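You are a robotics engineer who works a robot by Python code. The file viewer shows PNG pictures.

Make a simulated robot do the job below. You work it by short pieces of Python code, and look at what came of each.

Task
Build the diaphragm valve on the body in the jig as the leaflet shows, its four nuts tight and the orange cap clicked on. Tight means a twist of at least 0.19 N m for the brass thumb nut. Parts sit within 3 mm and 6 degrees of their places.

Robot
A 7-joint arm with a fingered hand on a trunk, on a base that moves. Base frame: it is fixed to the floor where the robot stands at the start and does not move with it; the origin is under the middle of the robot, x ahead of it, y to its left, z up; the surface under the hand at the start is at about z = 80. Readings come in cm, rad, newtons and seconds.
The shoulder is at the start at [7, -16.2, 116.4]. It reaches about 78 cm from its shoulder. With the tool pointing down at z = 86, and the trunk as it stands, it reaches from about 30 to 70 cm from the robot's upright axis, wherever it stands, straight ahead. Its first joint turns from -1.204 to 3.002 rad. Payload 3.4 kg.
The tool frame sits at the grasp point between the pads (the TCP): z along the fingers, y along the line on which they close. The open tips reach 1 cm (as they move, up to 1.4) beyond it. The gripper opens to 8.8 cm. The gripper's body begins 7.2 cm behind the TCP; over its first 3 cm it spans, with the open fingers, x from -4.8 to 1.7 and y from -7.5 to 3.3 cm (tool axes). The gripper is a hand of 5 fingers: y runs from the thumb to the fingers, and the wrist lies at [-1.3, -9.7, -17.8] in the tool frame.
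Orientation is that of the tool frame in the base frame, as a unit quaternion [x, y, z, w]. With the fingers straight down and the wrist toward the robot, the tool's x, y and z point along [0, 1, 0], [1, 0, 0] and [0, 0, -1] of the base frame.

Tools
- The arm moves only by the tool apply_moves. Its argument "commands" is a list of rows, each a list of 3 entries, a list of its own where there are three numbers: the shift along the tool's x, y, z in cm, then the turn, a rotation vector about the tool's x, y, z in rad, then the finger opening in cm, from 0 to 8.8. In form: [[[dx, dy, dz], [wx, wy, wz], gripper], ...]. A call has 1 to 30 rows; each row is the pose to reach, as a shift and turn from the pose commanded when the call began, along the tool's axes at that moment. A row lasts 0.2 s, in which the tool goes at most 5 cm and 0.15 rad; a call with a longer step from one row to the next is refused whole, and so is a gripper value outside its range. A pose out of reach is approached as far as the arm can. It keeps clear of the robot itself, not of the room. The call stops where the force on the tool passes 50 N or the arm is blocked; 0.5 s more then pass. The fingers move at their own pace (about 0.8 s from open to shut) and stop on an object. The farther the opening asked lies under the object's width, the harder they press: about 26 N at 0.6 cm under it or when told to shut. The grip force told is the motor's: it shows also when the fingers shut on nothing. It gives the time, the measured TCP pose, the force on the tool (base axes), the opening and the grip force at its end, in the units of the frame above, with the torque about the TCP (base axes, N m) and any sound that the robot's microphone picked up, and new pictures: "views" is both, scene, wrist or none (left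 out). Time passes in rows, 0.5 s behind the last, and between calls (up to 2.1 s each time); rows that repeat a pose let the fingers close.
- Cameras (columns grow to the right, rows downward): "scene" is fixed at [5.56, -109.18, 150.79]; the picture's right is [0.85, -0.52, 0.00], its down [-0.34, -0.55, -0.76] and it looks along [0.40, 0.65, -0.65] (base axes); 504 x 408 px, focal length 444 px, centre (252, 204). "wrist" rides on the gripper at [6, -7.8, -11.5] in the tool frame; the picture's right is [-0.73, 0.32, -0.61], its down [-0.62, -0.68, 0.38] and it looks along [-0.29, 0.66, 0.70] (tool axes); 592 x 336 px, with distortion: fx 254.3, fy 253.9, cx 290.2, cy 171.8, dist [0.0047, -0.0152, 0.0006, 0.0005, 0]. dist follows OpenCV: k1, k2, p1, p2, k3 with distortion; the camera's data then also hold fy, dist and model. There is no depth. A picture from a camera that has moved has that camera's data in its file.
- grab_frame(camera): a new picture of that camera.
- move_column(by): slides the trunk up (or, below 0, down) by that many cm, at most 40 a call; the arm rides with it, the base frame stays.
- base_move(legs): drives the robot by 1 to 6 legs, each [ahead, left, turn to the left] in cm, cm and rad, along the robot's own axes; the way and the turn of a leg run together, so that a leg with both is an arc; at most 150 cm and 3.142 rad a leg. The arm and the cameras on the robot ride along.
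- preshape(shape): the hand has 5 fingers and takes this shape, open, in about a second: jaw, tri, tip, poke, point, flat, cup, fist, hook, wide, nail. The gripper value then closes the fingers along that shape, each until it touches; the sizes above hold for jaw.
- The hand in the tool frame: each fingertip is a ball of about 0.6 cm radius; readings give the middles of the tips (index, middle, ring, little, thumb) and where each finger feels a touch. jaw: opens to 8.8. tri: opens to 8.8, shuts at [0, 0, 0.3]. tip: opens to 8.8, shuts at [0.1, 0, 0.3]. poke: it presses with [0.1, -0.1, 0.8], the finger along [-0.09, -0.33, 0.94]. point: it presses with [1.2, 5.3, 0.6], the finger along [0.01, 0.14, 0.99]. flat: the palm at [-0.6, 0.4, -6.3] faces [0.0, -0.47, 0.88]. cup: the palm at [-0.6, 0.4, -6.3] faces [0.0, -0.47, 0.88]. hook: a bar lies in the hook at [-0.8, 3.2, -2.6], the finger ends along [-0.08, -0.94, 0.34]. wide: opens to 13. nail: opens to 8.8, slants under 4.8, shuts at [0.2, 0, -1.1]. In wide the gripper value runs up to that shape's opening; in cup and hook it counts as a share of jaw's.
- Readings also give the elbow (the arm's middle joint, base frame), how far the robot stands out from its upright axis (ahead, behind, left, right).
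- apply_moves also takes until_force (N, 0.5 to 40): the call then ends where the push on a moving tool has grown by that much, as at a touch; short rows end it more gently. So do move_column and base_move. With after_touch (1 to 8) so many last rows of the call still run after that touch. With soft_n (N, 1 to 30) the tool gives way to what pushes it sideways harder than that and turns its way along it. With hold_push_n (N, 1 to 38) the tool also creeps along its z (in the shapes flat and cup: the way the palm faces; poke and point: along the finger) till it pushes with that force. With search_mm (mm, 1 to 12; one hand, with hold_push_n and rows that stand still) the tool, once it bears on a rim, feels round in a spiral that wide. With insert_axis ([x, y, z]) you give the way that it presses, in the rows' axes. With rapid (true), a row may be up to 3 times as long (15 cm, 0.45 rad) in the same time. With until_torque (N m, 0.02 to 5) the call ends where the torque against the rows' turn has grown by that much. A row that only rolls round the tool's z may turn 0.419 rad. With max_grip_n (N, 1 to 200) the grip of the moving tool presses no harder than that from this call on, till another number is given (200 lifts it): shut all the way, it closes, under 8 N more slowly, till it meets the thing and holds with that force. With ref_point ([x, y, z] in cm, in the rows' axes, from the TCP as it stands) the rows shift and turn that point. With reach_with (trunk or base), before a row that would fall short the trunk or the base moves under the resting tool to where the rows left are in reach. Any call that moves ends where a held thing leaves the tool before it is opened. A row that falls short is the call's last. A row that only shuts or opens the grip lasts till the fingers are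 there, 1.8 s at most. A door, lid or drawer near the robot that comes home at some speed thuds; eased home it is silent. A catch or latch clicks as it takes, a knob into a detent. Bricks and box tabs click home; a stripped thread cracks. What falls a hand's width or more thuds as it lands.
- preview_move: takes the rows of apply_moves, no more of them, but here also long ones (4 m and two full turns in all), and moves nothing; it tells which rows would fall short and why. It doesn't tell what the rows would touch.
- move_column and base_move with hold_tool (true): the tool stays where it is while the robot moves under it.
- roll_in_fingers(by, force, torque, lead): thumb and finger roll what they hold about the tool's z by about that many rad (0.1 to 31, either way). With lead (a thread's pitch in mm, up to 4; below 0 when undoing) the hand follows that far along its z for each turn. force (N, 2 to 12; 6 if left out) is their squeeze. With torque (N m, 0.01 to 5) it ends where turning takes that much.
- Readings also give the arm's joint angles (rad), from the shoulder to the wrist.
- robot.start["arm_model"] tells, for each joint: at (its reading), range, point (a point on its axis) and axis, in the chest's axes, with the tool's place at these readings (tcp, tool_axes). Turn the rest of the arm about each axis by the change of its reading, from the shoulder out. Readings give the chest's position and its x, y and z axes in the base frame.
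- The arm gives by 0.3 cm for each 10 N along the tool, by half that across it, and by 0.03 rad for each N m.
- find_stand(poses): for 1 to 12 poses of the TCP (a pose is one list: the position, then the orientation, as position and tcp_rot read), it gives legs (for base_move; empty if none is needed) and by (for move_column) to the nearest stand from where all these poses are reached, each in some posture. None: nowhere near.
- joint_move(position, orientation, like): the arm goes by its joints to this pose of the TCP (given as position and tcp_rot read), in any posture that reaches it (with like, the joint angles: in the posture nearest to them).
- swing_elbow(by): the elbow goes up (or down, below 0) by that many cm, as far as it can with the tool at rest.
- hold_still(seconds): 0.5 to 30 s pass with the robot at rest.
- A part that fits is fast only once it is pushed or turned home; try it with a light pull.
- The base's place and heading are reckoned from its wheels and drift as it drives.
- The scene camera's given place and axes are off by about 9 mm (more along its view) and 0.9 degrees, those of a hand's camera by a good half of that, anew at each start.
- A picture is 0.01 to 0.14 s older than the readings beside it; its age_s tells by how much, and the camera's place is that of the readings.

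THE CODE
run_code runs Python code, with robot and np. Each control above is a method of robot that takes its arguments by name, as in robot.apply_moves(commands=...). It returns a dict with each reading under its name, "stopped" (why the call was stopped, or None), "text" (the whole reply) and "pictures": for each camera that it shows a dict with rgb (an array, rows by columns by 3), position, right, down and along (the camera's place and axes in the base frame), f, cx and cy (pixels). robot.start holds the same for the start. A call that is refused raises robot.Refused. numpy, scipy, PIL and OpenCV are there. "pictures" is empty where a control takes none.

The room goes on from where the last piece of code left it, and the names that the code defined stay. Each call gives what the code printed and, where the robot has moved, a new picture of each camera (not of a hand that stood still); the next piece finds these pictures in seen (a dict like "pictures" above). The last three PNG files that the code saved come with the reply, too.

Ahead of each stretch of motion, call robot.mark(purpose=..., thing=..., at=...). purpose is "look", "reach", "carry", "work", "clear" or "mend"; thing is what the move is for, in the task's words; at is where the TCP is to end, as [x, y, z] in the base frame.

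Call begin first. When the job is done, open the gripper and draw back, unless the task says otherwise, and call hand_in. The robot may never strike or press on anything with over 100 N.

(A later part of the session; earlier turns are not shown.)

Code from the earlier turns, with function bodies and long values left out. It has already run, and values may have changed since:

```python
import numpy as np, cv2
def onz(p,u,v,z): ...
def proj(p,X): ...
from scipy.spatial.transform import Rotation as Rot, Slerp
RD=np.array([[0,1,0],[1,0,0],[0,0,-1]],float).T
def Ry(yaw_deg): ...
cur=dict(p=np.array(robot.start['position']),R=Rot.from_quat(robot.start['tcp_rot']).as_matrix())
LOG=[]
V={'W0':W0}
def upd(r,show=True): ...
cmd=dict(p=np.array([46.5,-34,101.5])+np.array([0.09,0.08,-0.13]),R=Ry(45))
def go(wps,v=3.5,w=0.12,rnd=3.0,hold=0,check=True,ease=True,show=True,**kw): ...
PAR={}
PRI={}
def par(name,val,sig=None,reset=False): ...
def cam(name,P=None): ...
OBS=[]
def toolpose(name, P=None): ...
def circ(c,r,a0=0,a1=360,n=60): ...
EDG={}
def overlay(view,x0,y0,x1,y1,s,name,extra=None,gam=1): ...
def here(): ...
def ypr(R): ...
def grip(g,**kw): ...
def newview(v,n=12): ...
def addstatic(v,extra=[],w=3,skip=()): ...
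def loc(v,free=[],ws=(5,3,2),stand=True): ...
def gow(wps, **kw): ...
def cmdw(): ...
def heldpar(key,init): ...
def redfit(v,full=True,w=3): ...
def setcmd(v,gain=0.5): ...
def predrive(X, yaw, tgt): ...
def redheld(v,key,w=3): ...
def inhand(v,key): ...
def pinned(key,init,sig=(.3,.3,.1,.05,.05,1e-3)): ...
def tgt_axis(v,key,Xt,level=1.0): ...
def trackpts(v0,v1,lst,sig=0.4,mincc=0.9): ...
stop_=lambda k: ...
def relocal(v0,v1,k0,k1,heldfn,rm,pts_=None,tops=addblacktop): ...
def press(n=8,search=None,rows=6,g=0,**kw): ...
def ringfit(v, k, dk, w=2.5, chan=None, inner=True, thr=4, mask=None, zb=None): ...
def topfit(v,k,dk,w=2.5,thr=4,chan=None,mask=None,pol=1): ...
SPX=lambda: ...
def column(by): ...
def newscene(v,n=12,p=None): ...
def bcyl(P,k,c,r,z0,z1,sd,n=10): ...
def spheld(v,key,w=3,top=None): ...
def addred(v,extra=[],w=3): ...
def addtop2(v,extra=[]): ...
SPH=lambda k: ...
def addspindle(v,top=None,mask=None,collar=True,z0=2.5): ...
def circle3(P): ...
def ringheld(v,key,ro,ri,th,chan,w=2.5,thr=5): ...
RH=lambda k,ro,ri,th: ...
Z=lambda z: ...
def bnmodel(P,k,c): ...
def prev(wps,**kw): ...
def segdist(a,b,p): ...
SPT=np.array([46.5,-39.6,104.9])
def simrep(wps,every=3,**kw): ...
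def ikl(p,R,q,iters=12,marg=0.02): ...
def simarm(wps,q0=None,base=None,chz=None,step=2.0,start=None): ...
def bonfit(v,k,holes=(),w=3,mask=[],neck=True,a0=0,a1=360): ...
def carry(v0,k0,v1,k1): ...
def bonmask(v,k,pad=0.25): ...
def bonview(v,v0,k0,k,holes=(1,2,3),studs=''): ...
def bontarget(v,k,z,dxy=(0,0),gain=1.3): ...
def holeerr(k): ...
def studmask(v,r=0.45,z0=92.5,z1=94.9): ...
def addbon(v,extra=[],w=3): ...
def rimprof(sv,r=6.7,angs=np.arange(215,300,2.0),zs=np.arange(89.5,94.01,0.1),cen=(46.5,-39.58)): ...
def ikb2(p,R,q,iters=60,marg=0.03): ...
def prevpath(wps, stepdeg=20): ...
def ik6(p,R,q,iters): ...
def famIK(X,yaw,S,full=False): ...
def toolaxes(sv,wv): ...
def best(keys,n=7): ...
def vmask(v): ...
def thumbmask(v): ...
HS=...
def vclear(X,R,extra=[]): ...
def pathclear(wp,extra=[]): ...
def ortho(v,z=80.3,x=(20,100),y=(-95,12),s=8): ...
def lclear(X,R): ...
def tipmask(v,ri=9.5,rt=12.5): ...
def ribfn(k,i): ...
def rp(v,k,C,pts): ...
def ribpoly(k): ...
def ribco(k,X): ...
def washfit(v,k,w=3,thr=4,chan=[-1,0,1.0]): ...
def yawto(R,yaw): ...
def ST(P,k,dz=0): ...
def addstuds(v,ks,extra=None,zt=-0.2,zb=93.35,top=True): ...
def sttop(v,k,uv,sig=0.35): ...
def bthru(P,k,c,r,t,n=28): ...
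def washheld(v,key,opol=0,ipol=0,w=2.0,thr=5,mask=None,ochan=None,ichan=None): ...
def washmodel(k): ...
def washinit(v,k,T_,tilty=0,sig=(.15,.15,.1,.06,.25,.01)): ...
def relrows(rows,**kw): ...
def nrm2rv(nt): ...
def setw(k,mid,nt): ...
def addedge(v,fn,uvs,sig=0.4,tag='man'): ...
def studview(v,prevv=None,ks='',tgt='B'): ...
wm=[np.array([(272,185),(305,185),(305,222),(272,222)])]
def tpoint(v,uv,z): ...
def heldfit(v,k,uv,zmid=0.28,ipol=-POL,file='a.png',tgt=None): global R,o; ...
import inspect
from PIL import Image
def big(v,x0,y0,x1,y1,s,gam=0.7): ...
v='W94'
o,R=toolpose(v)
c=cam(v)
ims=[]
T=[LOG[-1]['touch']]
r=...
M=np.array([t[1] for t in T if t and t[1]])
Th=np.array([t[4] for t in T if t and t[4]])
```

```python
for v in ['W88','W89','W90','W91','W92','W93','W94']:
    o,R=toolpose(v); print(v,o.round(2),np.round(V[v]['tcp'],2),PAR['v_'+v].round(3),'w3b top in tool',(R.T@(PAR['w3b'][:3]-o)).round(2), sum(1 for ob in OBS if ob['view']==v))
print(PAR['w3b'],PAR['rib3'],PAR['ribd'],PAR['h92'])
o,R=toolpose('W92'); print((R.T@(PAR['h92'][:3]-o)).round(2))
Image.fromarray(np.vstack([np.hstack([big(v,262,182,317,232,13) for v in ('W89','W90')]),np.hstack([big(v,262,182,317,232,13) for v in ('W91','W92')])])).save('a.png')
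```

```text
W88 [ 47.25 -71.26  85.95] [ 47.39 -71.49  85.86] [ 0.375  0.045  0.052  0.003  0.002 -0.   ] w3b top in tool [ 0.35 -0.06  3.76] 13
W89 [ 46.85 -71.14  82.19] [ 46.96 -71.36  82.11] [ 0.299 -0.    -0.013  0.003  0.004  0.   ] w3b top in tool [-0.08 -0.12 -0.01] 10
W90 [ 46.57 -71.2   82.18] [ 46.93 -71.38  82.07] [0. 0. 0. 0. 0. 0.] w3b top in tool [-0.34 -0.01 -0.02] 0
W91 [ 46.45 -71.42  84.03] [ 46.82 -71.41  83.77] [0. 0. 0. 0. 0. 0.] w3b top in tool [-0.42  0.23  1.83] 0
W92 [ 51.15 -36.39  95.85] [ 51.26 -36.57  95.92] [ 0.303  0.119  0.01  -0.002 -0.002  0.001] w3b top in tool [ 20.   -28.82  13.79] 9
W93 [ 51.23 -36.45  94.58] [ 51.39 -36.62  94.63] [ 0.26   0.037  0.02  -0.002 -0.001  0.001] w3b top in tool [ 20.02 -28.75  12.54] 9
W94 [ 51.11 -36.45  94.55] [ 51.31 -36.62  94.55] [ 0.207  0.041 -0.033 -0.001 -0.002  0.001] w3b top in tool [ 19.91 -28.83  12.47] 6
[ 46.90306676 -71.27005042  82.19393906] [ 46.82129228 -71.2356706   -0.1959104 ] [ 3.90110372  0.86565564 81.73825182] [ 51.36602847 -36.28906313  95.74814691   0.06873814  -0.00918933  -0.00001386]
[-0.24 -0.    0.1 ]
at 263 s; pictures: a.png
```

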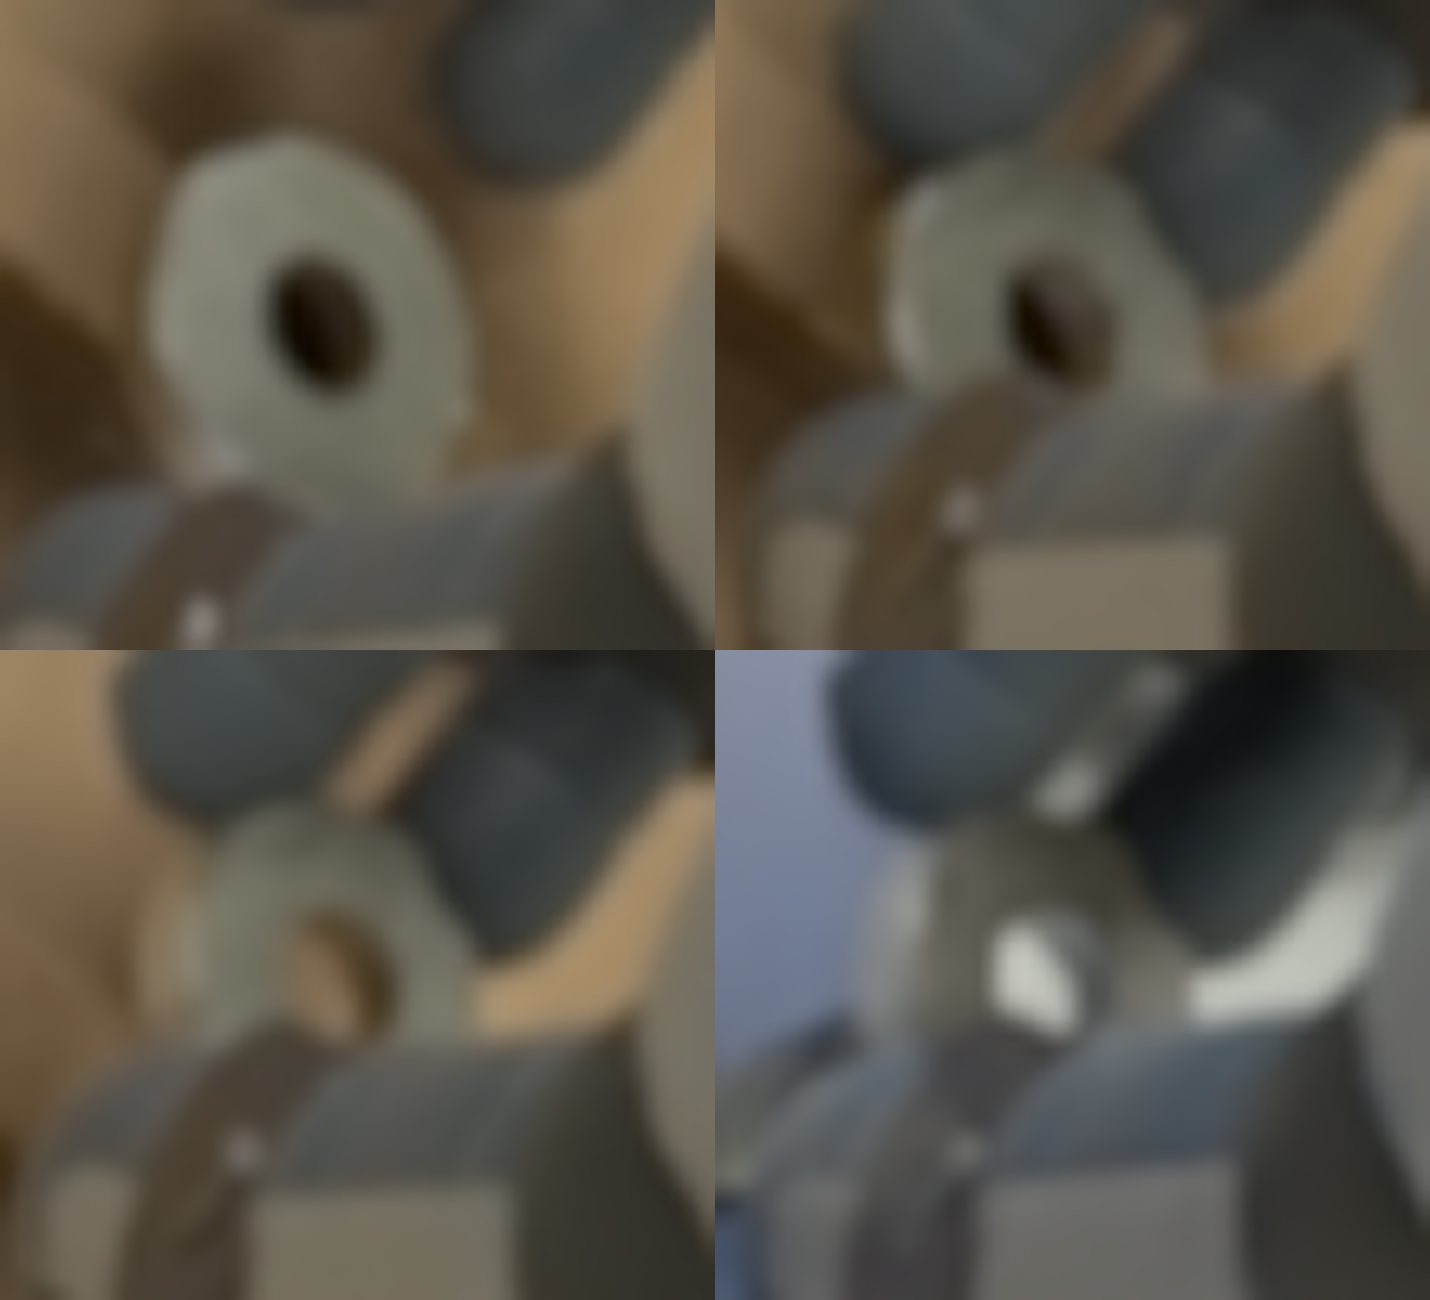

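```python
for L in LOG:
    if 185<L['time']<244:
        Rr=Rot.from_quat(L['tcp_rot']).as_matrix()
        print(L['time'],L['position'],np.round(ypr(Rr),1),L.get('shape'),L['grip_width'],L['grasp_force'],L['wrist_force'],L['robot x, y, heading'],L['chest position'][2],L['stopped'])
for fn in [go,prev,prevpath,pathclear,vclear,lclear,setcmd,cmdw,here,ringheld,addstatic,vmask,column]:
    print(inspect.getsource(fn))
```

```text
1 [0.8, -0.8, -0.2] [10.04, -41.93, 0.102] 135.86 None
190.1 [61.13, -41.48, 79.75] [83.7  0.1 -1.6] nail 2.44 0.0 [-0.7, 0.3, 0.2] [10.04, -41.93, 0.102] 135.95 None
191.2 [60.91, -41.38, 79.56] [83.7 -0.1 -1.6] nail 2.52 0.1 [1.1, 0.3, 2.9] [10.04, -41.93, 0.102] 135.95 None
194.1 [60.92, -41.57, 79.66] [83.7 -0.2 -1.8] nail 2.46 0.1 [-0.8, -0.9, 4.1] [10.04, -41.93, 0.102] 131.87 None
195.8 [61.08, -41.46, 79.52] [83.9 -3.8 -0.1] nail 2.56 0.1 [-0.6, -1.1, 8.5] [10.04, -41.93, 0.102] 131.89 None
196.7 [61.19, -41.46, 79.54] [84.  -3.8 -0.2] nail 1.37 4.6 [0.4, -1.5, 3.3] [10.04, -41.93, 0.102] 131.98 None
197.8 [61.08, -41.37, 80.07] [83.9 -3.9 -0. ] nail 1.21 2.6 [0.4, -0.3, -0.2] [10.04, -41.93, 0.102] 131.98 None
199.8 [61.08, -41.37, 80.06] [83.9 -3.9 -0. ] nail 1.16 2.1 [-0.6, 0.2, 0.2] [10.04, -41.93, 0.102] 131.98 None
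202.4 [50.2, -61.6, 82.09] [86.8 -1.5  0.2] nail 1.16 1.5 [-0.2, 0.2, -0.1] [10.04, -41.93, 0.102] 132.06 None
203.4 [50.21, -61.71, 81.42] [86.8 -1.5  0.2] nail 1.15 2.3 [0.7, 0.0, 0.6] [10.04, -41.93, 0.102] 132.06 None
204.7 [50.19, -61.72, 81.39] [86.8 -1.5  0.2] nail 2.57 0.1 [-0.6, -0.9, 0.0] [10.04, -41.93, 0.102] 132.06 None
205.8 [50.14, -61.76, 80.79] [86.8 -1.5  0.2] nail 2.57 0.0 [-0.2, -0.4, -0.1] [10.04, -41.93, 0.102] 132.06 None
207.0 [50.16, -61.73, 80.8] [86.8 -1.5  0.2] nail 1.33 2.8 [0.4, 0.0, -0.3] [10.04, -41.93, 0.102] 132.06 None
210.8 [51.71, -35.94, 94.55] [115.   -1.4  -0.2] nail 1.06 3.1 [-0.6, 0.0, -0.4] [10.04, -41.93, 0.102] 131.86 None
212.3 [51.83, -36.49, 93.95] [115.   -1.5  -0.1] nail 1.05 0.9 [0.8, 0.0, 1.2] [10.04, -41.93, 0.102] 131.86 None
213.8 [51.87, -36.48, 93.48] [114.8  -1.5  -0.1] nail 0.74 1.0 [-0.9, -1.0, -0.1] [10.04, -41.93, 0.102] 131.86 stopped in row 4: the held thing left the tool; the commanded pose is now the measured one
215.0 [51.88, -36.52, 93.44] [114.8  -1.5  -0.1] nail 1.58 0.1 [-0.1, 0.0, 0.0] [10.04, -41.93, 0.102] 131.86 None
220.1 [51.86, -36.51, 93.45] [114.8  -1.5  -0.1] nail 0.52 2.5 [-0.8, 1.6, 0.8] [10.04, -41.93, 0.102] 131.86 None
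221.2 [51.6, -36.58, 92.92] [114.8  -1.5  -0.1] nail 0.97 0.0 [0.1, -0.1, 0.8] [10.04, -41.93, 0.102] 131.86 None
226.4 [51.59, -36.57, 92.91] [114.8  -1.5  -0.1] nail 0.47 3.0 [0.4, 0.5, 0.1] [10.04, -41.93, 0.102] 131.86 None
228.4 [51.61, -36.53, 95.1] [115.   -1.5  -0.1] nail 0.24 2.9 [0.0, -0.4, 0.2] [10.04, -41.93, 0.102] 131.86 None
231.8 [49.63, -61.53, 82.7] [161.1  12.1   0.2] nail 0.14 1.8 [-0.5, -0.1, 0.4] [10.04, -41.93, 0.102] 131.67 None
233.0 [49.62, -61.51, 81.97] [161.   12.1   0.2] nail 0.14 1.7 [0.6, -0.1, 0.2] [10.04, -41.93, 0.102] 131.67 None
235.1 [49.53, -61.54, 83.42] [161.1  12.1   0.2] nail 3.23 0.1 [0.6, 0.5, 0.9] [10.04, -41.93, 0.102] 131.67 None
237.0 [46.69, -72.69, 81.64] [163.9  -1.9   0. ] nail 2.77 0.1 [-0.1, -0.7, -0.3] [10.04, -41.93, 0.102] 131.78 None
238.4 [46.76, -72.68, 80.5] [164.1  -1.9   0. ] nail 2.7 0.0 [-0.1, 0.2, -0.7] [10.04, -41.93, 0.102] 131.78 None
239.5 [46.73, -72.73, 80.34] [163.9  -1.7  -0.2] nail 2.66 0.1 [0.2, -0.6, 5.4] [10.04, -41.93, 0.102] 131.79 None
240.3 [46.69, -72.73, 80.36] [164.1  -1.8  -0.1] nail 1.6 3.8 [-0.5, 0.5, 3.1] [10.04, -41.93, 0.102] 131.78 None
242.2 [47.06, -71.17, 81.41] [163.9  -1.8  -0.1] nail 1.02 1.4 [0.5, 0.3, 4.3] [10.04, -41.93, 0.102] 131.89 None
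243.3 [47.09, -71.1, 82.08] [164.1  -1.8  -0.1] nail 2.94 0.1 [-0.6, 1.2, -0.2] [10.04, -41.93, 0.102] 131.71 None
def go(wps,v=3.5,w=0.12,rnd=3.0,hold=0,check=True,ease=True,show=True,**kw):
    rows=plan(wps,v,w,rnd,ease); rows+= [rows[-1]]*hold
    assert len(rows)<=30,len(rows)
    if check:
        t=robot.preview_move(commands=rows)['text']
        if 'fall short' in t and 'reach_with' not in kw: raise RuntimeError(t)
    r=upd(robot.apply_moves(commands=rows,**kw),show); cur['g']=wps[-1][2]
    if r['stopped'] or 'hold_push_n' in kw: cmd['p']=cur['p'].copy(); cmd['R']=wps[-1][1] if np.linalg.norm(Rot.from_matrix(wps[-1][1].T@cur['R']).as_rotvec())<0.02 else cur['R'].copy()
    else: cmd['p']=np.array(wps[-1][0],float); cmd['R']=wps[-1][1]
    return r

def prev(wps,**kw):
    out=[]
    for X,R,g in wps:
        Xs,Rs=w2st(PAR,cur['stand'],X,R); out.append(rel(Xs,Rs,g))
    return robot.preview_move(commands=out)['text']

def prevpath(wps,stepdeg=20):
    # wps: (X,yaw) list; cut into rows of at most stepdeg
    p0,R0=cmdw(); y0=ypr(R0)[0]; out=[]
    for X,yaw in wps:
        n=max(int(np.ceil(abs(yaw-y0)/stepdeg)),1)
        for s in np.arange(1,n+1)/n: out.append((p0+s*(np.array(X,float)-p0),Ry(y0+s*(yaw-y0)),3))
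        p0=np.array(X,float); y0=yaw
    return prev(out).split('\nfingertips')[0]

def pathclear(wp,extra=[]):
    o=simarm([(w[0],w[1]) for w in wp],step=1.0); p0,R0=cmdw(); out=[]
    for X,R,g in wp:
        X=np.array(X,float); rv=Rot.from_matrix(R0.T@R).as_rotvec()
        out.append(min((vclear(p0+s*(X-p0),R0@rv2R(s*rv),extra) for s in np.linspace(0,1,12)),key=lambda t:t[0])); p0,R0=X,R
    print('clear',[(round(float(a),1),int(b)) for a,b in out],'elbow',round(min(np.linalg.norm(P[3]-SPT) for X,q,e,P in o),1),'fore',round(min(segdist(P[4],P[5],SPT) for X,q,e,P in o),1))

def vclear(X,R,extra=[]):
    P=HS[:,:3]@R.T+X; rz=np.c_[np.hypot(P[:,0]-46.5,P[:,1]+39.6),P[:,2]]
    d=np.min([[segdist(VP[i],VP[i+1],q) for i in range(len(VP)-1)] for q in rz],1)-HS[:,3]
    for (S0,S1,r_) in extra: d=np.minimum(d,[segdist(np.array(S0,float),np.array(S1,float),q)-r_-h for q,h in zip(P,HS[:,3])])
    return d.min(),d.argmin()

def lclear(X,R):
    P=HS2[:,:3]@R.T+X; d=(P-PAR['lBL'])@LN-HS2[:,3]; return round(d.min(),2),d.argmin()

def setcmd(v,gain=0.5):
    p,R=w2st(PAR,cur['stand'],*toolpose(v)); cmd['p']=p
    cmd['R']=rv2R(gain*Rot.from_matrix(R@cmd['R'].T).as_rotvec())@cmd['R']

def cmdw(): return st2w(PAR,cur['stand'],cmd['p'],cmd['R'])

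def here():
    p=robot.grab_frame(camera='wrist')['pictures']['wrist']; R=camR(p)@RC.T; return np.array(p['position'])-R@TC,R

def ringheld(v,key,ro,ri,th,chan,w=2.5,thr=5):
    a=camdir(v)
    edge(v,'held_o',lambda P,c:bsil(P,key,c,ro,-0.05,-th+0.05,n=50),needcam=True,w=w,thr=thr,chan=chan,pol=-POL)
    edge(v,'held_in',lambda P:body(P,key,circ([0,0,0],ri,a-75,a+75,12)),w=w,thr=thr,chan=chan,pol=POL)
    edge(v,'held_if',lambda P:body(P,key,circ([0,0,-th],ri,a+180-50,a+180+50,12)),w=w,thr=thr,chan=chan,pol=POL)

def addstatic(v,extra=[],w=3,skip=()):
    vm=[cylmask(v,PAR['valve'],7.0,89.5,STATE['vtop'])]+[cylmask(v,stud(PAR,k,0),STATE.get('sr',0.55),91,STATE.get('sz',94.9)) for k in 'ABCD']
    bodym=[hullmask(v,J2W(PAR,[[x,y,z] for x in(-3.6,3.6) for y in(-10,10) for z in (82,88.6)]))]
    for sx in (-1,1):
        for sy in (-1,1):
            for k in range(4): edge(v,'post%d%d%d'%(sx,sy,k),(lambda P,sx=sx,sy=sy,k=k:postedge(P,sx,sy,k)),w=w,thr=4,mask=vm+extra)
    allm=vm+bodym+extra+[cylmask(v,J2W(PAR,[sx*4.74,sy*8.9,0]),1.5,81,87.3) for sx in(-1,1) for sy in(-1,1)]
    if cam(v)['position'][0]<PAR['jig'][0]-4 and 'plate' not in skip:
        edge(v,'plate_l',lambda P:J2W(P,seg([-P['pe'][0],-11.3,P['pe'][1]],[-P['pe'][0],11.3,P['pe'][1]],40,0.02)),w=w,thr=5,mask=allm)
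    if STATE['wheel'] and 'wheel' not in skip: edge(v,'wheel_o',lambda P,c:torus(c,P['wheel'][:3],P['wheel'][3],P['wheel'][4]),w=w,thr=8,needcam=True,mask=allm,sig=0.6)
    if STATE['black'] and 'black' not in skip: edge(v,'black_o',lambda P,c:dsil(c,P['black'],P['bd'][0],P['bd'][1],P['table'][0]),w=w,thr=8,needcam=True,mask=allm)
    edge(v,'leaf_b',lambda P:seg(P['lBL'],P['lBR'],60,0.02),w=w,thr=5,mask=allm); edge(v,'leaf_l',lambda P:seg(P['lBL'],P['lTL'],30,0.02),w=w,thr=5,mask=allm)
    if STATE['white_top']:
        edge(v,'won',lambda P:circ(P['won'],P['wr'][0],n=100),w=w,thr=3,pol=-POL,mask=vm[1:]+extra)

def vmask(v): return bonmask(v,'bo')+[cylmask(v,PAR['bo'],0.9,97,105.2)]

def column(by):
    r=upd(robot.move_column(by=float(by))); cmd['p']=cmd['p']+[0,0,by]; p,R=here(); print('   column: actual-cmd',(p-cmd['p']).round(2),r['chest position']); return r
at 263 s; pictures: none, as the robot has not moved
```

```python
def Ryp(yaw,pitch=0,roll=0): return Rot.from_euler('ZYX',[yaw,pitch,roll],degrees=True).as_matrix()@RD
X=onz(cam('S94'),302.8,201.2,80.5); print(X, PAR['table'], PAR['w1b'])
print(np.allclose(Ryp(80),Ry(80)))
Rn=Ryp(81,-3)
Wf=np.array([X[0],X[1],80.5])
hov=Wf-Rn@[0.2,-0.1,0]; hov[2]=81.4
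wp=[(np.array([51.2,-36.5,97.3]),Ry(117.7),3.0),(np.array([58.0,-41.0,97.0]),Ry(95),5),(np.array([hov[0]-0.5,hov[1],89]),Rn,8),(hov,Rn,2.8)]
pathclear(wp); print([lclear(w[0],w[1]) for w in wp]); print(prev(wp+[(hov-[0,0,1.9],Rn,2.8)])[:700])
print(HS)
```

```text
[ 59.86002804 -43.87593839  80.5       ] [80.26465909] [ 63.76301987 -42.09435316  80.44574808]
True
clear [(1.1, 0), (2.6, 0), (4.8, 6), (4.5, 18)] elbow 28.6 fore 14.4
[(np.float64(18.85), np.int64(1)), (np.float64(12.88), np.int64(15)), (np.float64(6.78), np.int64(15)), (np.float64(2.55), np.int64(15))]
every row is in reach
fingertips at the last pose, as now bent (base frame): [[59.5, -43.8, 79.1], [61.0, -43.5, 79.0], [62.0, -45.1, 84.3], [63.1, -45.4, 84.8], [60.1, -44.8, 79.2]]
[[  0.2   -1.5   -1.1    0.7 ]
 [  0.    -3.4   -1.4    0.85]
 [  0.    -3.7   -3.     1.  ]
 [  0.    -3.8   -4.7    1.3 ]
 [  0.2   -3.5   -7.     1.9 ]
 [  0.3    1.2   -1.     0.6 ]
 [  0.4    2.6   -2.2    0.8 ]
 [  0.6    3.7   -4.     1.  ]
 [  0.6    3.2   -6.     1.1 ]
 [  0.5    2.    -8.5    1.5 ]
 [  0.2   -1.    -9.     1.8 ]
 [  0.2   -5.5  -10.     2.  ]
 [  0.    -7.   -13.     2.8 ]
 [ -1.     3.    -4.     1.2 ]
 [ -2.5    3.    -4.5    1.2 ]
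 [ -3.7    2.5   -5.     1.1 ]
 [ -3.3    0.    -7.     1.5 ]
 [ -3.2   -4.    -9.     1.7 ]
 [  6.    -7.8  -11.5    1.9 ]
 [  3.    -8.   -14.     1.5 ]]
at 263 s; pictures: scene, wrist
```

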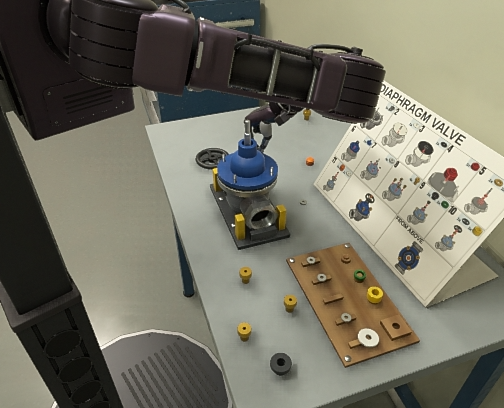

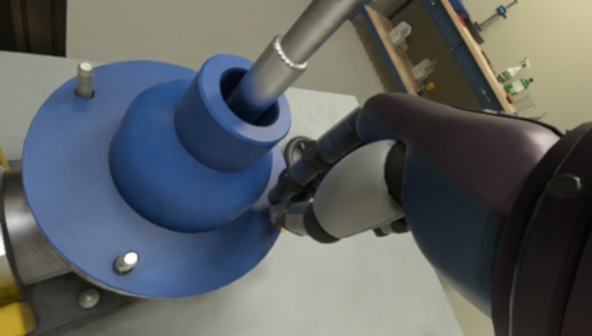

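```python
robot.mark(purpose='mend',thing='fallen washer',at=[float(hov[0]),float(hov[1]),81.4])
p0,R0=cmdw()
grip(2.2,max_grip_n=4)
r=gow([(p0+[0,0,2.8],Ry(117.7),3.0),(np.array([58.0,-41.0,97.0]),Ry(97),5),(np.array([hov[0]-0.2,hov[1],86.5]),Rn,8.0)],v=3.5,w=0.12)
r=upd(robot.preshape(shape='nail')); cur['g']=r['grip_width']
r=gow([(hov+[0,0,1.5],Rn,3.4),(hov,Rn,2.8)],v=2.0)
newview('W95',24)
par('w3c',Wf,[.4,.4,.06],reset=True)
o,R=toolpose('W95'); print(o,R.T@(Wf-o),proj(cam('W95'),Wf[None]))
overlay('W95',230,170,330,270,9,'a.png',extra=[circ(Wf,0.876,0,359)])
```

```text
t 264.1 p [51.3, -36.64, 94.54] ypr [117.77   0.     0.  ] F [0.1, 0.2, -0.5] M [0.0, -0.04, -0.01] g 2.12 0.0 stop None
    mean force : [0.24, 0.68, -0.11]
    joints allow a turn about the tool's z of : [0.349, -2.269]
t 266.3 p [60.02, -43.96, 86.42] ypr [81.05 -2.98  0.12] F [0.3, 0.1, 0.1] M [0.02, 0.02, 0.02] g 8.17 0.2 stop None
    joints allow a turn about the tool's z of : [0.175, -1.047]
t 267.2 p [60.0, -43.99, 86.44] ypr [81.28 -2.86  0.1 ] F [0.3, 0.1, -0.8] M [0.01, -0.01, -0.01] g 7.67 0.0 stop None
t 268.9 p [60.16, -44.03, 81.2] ypr [81.28 -2.86  0.1 ] F [-1.0, -0.3, -1.1] M [-0.01, 0.02, 0.0] g 2.88 0.0 stop None
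    joints allow a turn about the tool's z of : [0.175, -0.524]
[ 59.81180878 -43.87750878  81.37464043] [-0.04834829 -0.0359682   0.87389483] [[277.89890607 208.8166103 ]]
at 269 s; pictures: scene, wrist, a.png
```

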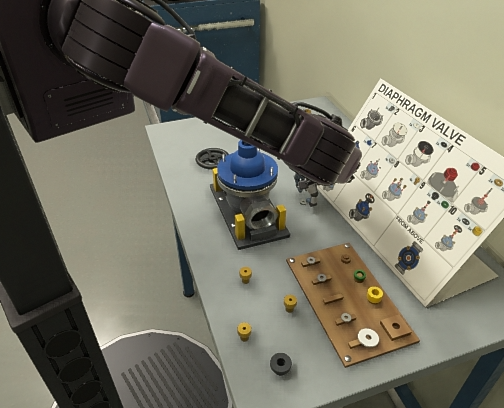

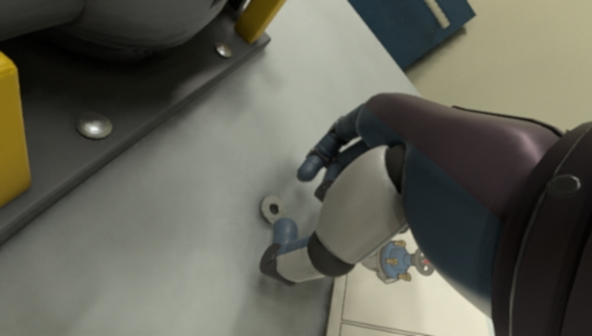

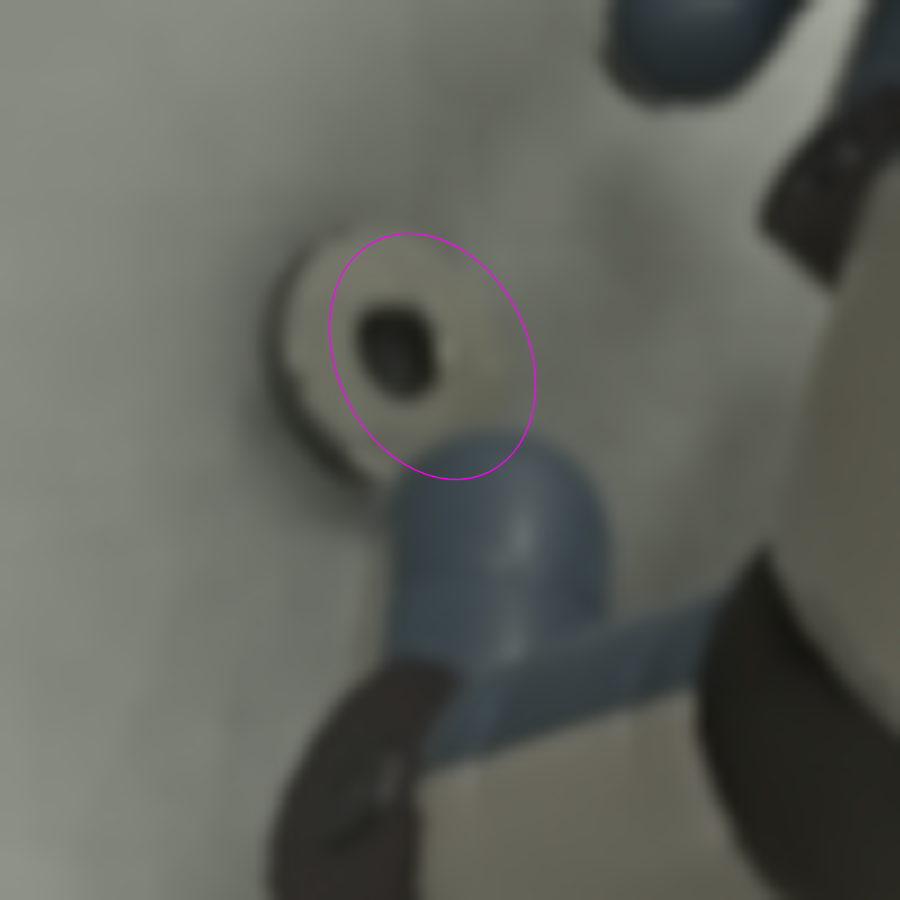

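```python
for zt in (0.6,0.72,0.87): print(tpoint('W95',(273.7,208.5),zt).round(2))
Pt=tpoint('W95',(273.7,208.5),0.75)
R=cmd['R']
# washer centre when the nails stand: tool (0.2,-0.08,-0.88)
d=Pt-np.array([0.2,-0.08,-0.88]); print(d)
print(cur['r']['fingertips'])
```

```text
[ 0.34 -0.39  0.6 ]
[ 0.28 -0.31  0.72]
[ 0.22 -0.21  0.87]
[ 0.07022635 -0.21097706  1.63      ]
[[0.26, 1.91, -1.15], [-0.73, -0.25, -4.01], [-2.11, -0.52, -4.8], [-3.03, -0.78, -5.25], [0.12, -2.26, -1.2]]
at 269 s; pictures: none, as the robot has not moved
```

```python
dn=cmd['R'].T@np.array([0,0,-1.]); print(dn)
d=np.array([0.07,-0.17,1.63])
rows=[[list(map(float,d-dn*h)),[0,0,0],2.7] for h in (1.0,0.5,0.25,0.1,0,-0.1,-0.2,-0.3,-0.4)]
r=relrows(rows,until_force=2.5)
newview('W96',16)
Image.fromarray(big('W96',255,160,345,250,10,0.8)).save('a.png')
```

```text
[ 0.         -0.05233596  0.99862953]
t 271.2 p [60.17, -44.05, 79.61] ypr [81.28 -2.86  0.1 ] F [-0.3, 0.0, 0.7] M [-0.04, -0.02, -0.01] g 2.84 0.0 stop stopped in row 9: the force on the tool changed by as much as was asked; the commanded pose now lies on the row's line, as far along as the tool got
    touch : [None, None, None, None, [0.13, -2.01, -0.48]]
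    joints allow a turn about the tool's z of : [0.349, -0.349]
    stopped in row 9 : the force on the tool changed by as much as was asked; the commanded pose now lies on the row's line, as far along as the tool got
at 271 s; pictures: scene, wrist, a.png
```

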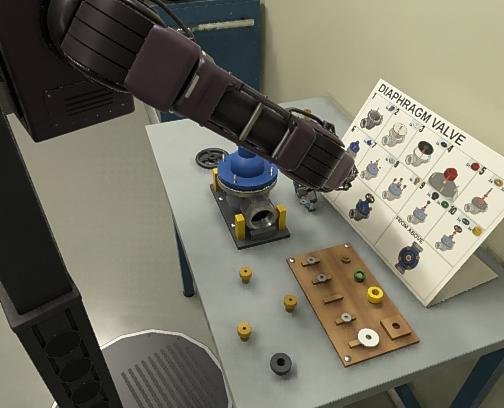

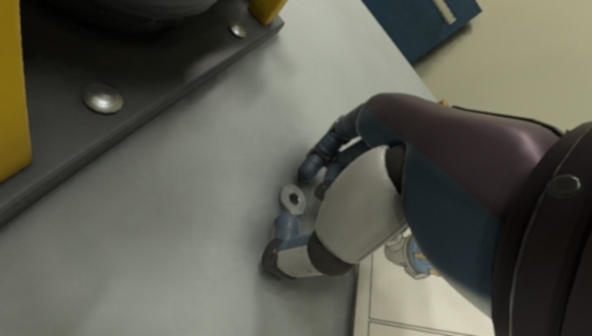

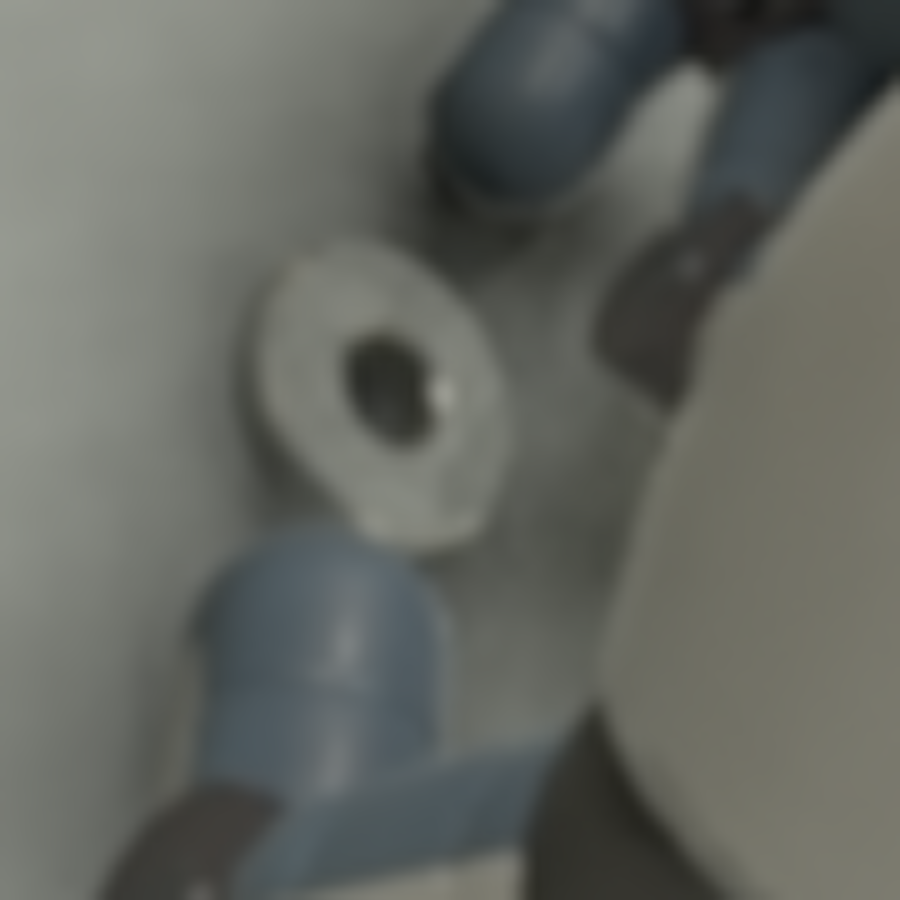

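```python
print(tpoint('W96',(293.7,198.5),-0.86).round(2))
rib3=np.array([PAR['rib3'][0],PAR['rib3'][1],81.74])
tg=rib3-Rn@np.array([0.22,-0.1,-0.48])+[-0.2,-0.03,0]; print(tg)
hv=tg+[0,0,0.6]
pc=cmdw()[0]
wp=[(pc+[0,0,1.5],Rn,0),(pc+[-1.5,-4,4.5],Rn,0),(hv+[1.5,3,3.2],Rn,0),(hv,Rn,0)]
pathclear(wp); print([lclear(w[0],w[1])[0] for w in wp]); print(prev(wp)[:100])
```

```text
[ 0.12 -0.   -0.86]
[ 46.85813555 -71.17664073  81.26589142]
clear [(4.5, 18), (4.5, 18), (5.0, 8), (17.4, 7)] elbow 23.8 fore 3.2
[np.float64(2.6), np.float64(5.04), np.float64(12.38), np.float64(11.81)]
every row is in reach
fingertips at the last pose, as now bent (base frame): [[47.3, -69.4, 83.0], [
at 271 s; pictures: scene, wrist
```

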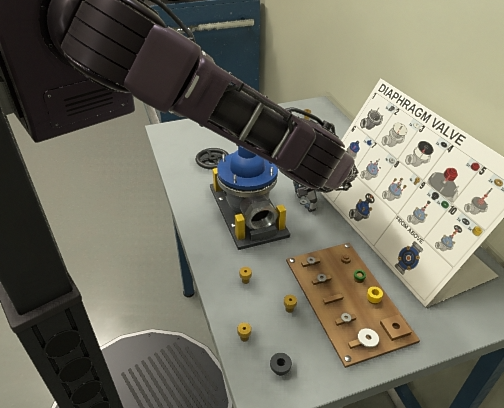

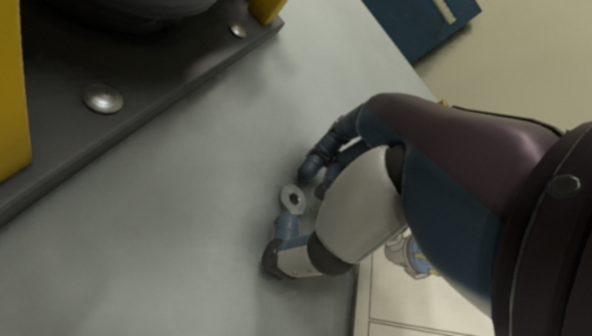

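```python
o=simarm([(w[0],w[1]) for w in wp],step=2.0)
for X,q,e,P in o: print(np.round(X,1),np.round(q,2),np.round(e,2),'el',P[3].round(1),'P4',P[4].round(1),'P5',P[5].round(1),round(segdist(P[4],P[5],SPT),1))
print(cur['r']['elbow'],cur['r']['joint angles'],SPT)
```

```text
[ 59.8 -43.9  81.1] [ 0.74  0.33 -1.49  1.46  2.84  1.39 -1.11] 17.3 el [ 41.5 -62.6 111.7] P4 [ 44.7 -55.7 107.2] P5 [ 47.2 -39.1 101.4] 3.2
[ 59.1 -45.9  82.6] [ 0.33  0.17 -0.72  1.42  2.84  1.39 -1.68] 1.73 el [ 31.1 -59.5 103.6] P4 [ 37.8 -54.4 100.8] P5 [ 50.5 -41.9 100.6] 6.2
[ 58.3 -47.9  84.1] [ 0.24  0.16 -0.57  1.54  2.82  1.39 -1.81] 1.82 el [ 28.6 -59.6 102.6] P4 [ 35.8 -54.9 100.6] P5 [ 49.7 -44.  102.1] 6.1
[ 57.4 -49.8  84.2] [ 0.17  0.16 -0.49  1.61  2.79  1.39 -1.88] 1.29 el [ 26.7 -60.  102.1] P4 [ 34.2 -55.7 100.2] P5 [ 48.8 -45.8 102.2] 7.2
[ 56.5 -51.6  84.3] [ 0.11  0.17 -0.42  1.67  2.79  1.39 -1.94] 0.81 el [ 25.1 -60.6 101.7] P4 [ 32.8 -56.7 100. ] P5 [ 47.9 -47.6 102.2] 8.6
[ 55.6 -53.4  84.4] [ 0.06  0.19 -0.37  1.72  2.8   1.39 -1.98] 0.43 el [ 23.7 -61.5 101.6] P4 [ 31.6 -57.9  99.9] P5 [ 47.  -49.5 102.3] 10.2
[ 54.7 -55.3  84.5] [ 0.02  0.23 -0.34  1.77  2.82  1.39 -2.  ] 0.13 el [ 22.5 -62.8 101.6] P4 [ 30.5 -59.4 100. ] P5 [ 46.1 -51.3 102.4] 12.0
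[ 53.8 -57.1  84.5] [-0.03  0.26 -0.29  1.81  2.84  1.38 -2.02] 0.18 el [ 21.2 -63.9 101.7] P4 [ 29.3 -60.8 100.1] P5 [ 45.2 -53.2 102.5] 13.9
[ 52.9 -59.   84.6] [-0.08  0.26 -0.22  1.85  2.84  1.35 -2.08] 0.59 el [ 19.7 -64.3 101.7] P4 [ 28.  -61.6 100.1] P5 [ 44.3 -55.  102.6] 15.7
[ 52.  -60.8  84.7] [-0.13  0.24 -0.13  1.89  2.84  1.32 -2.15] 0.98 el [ 18.2 -64.1 101.7] P4 [ 26.6 -62.1 100.1] P5 [ 43.4 -56.9 102.7] 17.7
[ 51.1 -62.6  84.8] [-0.18  0.2  -0.03  1.92  2.84  1.28 -2.25] 1.49 el [ 16.7 -63.6 101.6] P4 [ 25.3 -62.3 100.1] P5 [ 42.5 -58.7 102.8] 19.6
[ 50.2 -64.5  84.9] [-0.22  0.16  0.07  1.94  2.84  1.25 -2.35] 2.18 el [ 15.4 -62.6 101.5] P4 [ 24.1 -62.3 100.1] P5 [ 41.6 -60.5 102.9] 21.6
[ 49.3 -66.3  85. ] [-0.24  0.11  0.18  1.96  2.84  1.21 -2.47] 3.11 el [ 14.5 -61.5 101.5] P4 [ 23.1 -62.1 100.1] P5 [ 40.7 -62.4 103. ] 23.6
[ 48.4 -68.2  85.1] [-0.25  0.05  0.29  1.98  2.84  1.19 -2.6 ] 4.29 el [ 13.8 -60.3 101.4] P4 [ 22.4 -61.8 100.1] P5 [ 39.7 -64.2 103.2] 25.5
[ 47.6 -69.7  83.5] [-0.26  0.02  0.36  1.93  2.84  1.11 -2.67] 5.14 el [ 13.5 -59.4 101.4] P4 [ 21.8 -61.7  99.6] P5 [ 39.  -65.6 101.7] 27.3
[ 46.9 -71.2  81.9] [-0.27  0.02  0.41  1.87  2.84  1.04 -2.72] 6.12 el [ 13.2 -59.5 101.4] P4 [ 21.2 -62.2  99.1] P5 [ 38.3 -67.1 100.3] 29.1
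[42.15, -65.33, 112.91] [0.871, 0.429, -1.581, 0.89, 2.108, -0.585, -1.407] [ 46.5 -39.6 104.9]
at 271 s; pictures: none, as the robot has not moved
```

```python
r=relrows([[[0,0,0],[0,0,0],0.0]]*2,hold_push_n=3,max_grip_n=4)
print(r['grip_width'])
if 1.0<r['grip_width']<2.0:
    robot.mark(purpose='mend',thing='fallen washer',at=[float(x) for x in tg])
    pc=cmdw()[0]
    wp=[(pc+[0,0,1.5],Rn,0),(pc+[-1.5,-4,4.5],Rn,0),(hv+[1.5,3,3.2],Rn,0),(hv,Rn,0)]
    r=gow(wp,v=4.0,max_grip_n=1.5,check=False)
newview('W97',16)
o,R=toolpose('W97'); print(o,R.T@(rib3-o))
overlay('W97',230,150,350,260,8,'a.png',extra=[ribpoly(k) for k in (2,3,4)] if False else None,gam=0.8)
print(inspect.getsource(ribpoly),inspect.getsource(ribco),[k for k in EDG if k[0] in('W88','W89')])
```

```text
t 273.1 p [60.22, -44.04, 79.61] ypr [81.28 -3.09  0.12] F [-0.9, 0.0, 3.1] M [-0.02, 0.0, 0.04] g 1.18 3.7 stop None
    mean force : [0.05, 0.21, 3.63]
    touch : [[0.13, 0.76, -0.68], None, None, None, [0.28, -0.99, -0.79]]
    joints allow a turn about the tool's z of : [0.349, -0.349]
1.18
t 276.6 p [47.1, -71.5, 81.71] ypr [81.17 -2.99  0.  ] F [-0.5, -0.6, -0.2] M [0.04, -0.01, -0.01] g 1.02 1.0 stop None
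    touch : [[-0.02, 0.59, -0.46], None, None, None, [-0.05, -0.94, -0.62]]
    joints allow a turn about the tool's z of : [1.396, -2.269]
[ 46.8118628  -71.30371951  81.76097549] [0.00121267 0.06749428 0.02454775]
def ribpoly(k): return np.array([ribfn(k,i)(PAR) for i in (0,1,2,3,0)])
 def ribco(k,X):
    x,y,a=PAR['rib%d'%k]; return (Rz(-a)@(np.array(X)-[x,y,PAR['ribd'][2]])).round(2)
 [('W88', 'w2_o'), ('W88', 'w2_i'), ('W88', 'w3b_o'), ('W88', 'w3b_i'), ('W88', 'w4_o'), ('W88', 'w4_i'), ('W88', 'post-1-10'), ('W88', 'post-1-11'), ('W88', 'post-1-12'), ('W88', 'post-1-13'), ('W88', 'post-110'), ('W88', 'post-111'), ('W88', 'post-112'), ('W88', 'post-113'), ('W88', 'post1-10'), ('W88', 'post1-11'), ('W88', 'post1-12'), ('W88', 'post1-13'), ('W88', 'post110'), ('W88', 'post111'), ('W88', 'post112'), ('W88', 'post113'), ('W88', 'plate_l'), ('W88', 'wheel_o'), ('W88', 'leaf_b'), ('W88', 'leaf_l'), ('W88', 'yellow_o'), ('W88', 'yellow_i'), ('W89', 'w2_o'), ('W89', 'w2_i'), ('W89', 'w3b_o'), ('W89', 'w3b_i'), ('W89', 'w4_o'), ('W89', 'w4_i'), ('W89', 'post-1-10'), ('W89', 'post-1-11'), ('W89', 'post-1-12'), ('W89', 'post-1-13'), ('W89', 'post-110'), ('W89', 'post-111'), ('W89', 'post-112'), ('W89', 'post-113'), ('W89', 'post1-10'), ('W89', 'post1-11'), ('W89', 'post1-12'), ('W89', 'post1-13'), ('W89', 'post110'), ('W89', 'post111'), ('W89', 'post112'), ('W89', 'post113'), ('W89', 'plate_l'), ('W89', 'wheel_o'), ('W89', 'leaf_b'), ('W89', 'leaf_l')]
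at 277 s; pictures: scene, wrist, a.png
```

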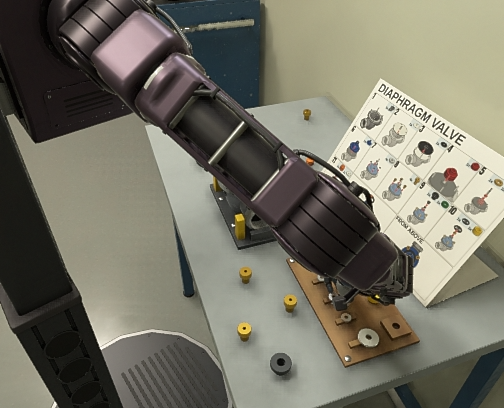

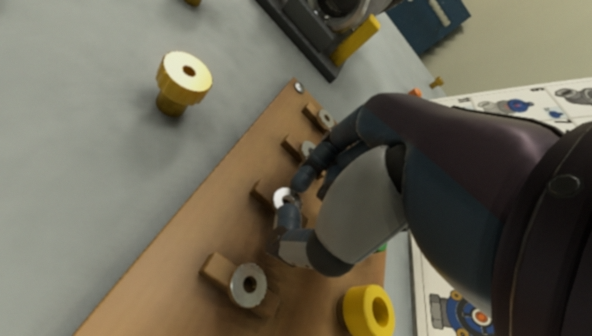

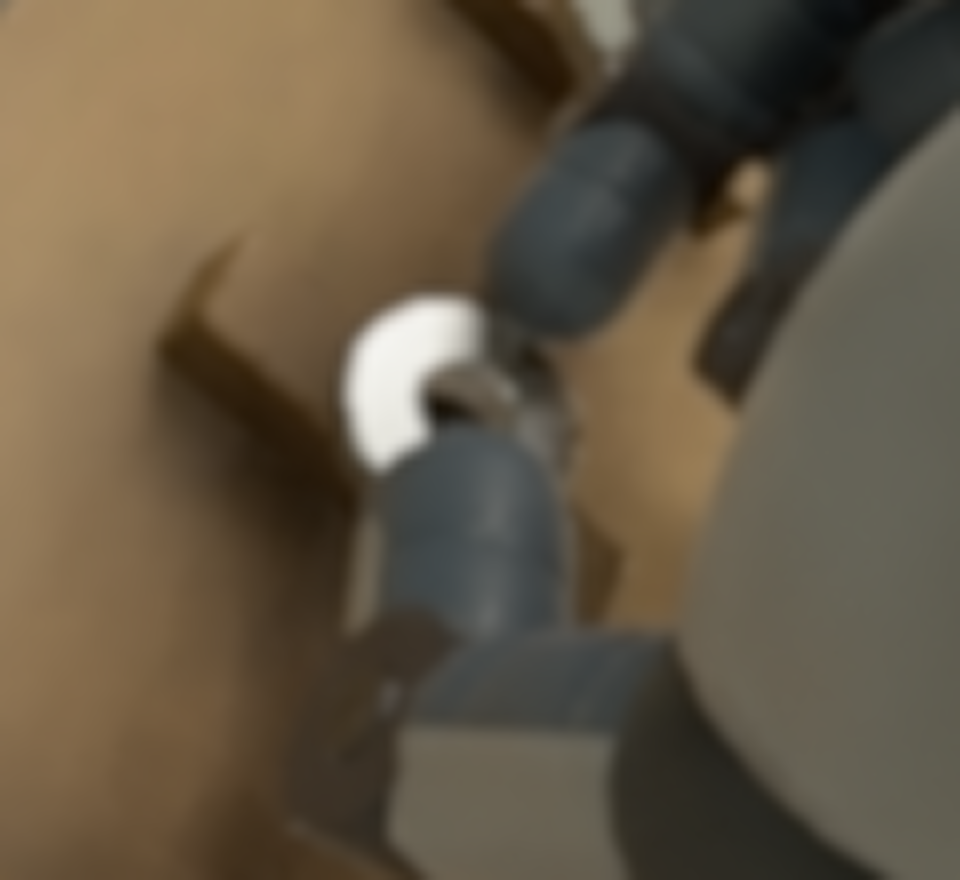

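```python
def boardloc(v,ws=('w4',),prior=None,yellow=True):
    PRI['v_'+v]=(np.array([0.3,0,0,0,0,0.]) if prior is None else prior.copy(),np.array([.15,.15,.08,.002,.002,.002])); PAR['v_'+v][:]=PRI['v_'+v][0]
    for k in ws: washfit(v,k)
    addstatic(v,vmask(v))
    if yellow:
        for t in ('yellow_o','yellow_i'):
            e=dict(EDG[('W88',t)]); e['view']=v; EDG[(v,t)]=e
    loc(v,stand=False,ws=(5,3,2))
boardloc('W97')
o,R=toolpose('W97'); print(o,'rib in tool',(R.T@(rib3-o)).round(2))
for zt in (-0.9,-0.75,-0.6): 
    Pt=tpoint('W97',(230+462/8-0.5,150+402/8-0.5),zt); print(Pt.round(2),ribco(3,o+R@Pt))
overlay('W97',190,130,400,330,5,'a.png',extra=[ribpoly(k) for k in (2,3,4)]+[circ(PAR['w4'],0.876,0,359)],gam=0.8)
```

```text
fit: n 139 median|r| 0.642
fit: n 124 median|r| 0.549
fit: n 118 median|r| 0.512
v_W97 [0.2604 0.1755 0.0494 0.0006 0.0038 0.0011] +- [0.01  0.008 0.023 0.001 0.001 0.001]
[ 47.02204458 -71.11376351  81.78753808] rib in tool [ 0.18 -0.15  0.04]
[ 0.47 -0.39 -0.9 ] [-0.28 -0.3   0.93]
[ 0.4  -0.28 -0.75] [-0.21 -0.17  0.79]
[ 0.33 -0.16 -0.6 ] [-0.14 -0.05  0.64]
at 277 s; pictures: a.png
```

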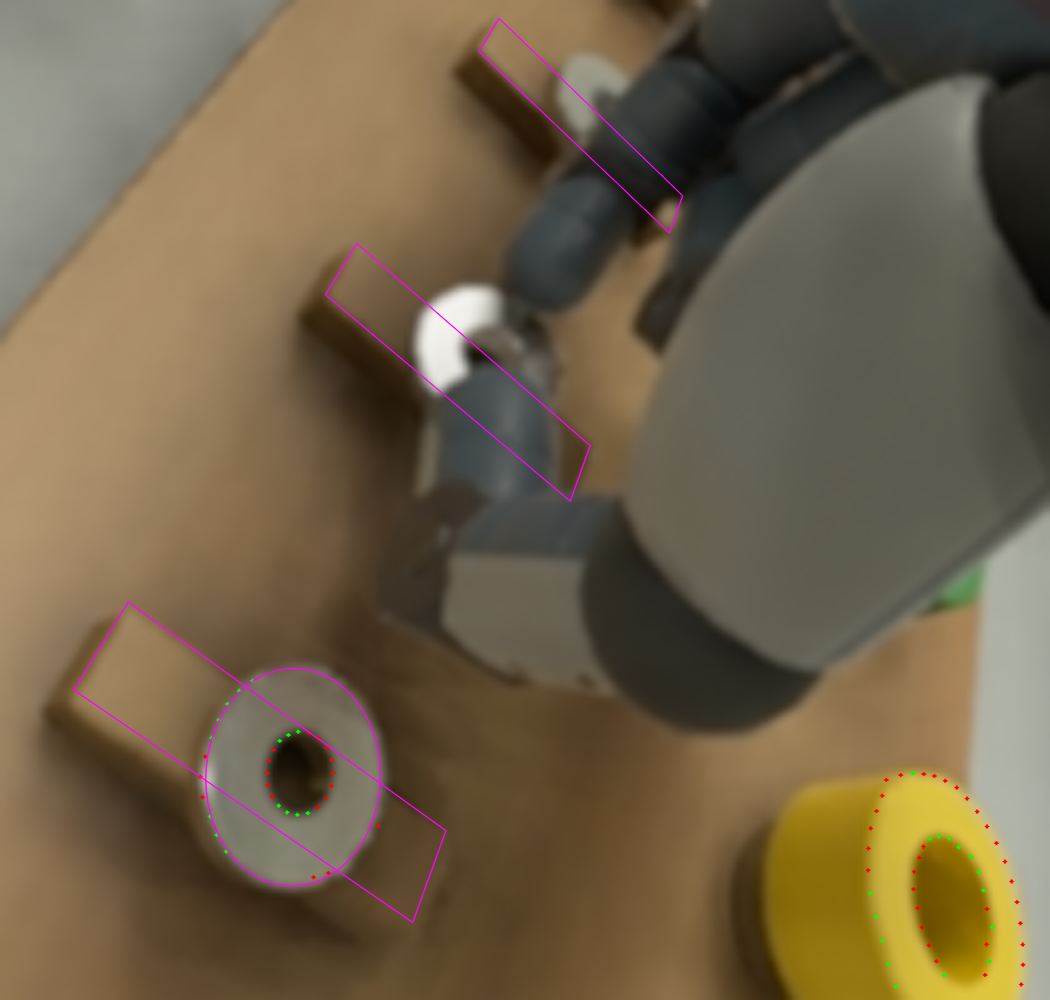

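```python
dn=cmd['R'].T@np.array([0,0,-1.])
lat=np.array([-0.1,0.08,0])
rows=[[list(map(float,lat+dn*h)),[0,0,0],0] for h in (0.2,0.35,0.45)]
r=relrows(rows,until_force=2.5)
r=relrows([[[0,0,0],[0,0,0],2.6]])
robot.mark(purpose='clear',thing='washer',at=[46.9,-71.3,84.5])
r=relrows([[list(map(float,-dn*h)),[0,0,0],g] for h,g in ((0.5,3.0),(1.6,4.0),(2.9,5.0),(3.4,6.0))])
newview('W98',16); boardloc('W98',prior=PAR['v_W97'])
overlay('W98',190,130,400,330,5,'a.png',extra=[ribpoly(k) for k in (2,3,4)]+[circ(PAR['w4'],0.876,0,359),circ(PAR['w3b'],0.876,0,359)],gam=0.8)
```

```text
t 277.4 p [47.27, -71.28, 81.47] ypr [81.17 -2.99  0.  ] F [0.4, -0.4, 0.7] M [0.01, 0.0, 0.02] g 1.03 1.2 stop None
    touch : [[0.07, 0.6, -0.48], None, None, None, [0.11, -1.03, -0.61]]
    joints allow a turn about the tool's z of : [1.396, -2.269]
t 278.8 p [47.23, -71.21, 81.3] ypr [81.28 -2.99 -0.  ] F [-0.9, 0.5, 0.0] M [0.01, 0.02, 0.0] g 2.63 0.1 stop None
    mean force : [0.22, -0.1, 0.49]
    joints allow a turn about the tool's z of : [1.396, -2.269]
t 280.1 p [47.15, -71.26, 84.71] ypr [81.28 -2.99 -0.  ] F [0.3, 0.9, 1.2] M [0.02, 0.02, -0.01] g 5.96 0.1 stop None
    joints allow a turn about the tool's z of : [1.396, -2.443]
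fit: n 140 median|r| 0.46
fit: n 140 median|r| 0.357
fit: n 135 median|r| 0.313
v_W98 [ 0.3112 -0.0327  0.0989  0.0015  0.0049  0.0026] +- [0.011 0.009 0.024 0.001 0.001 0.   ]
at 280 s; pictures: scene, wrist, a.png
```

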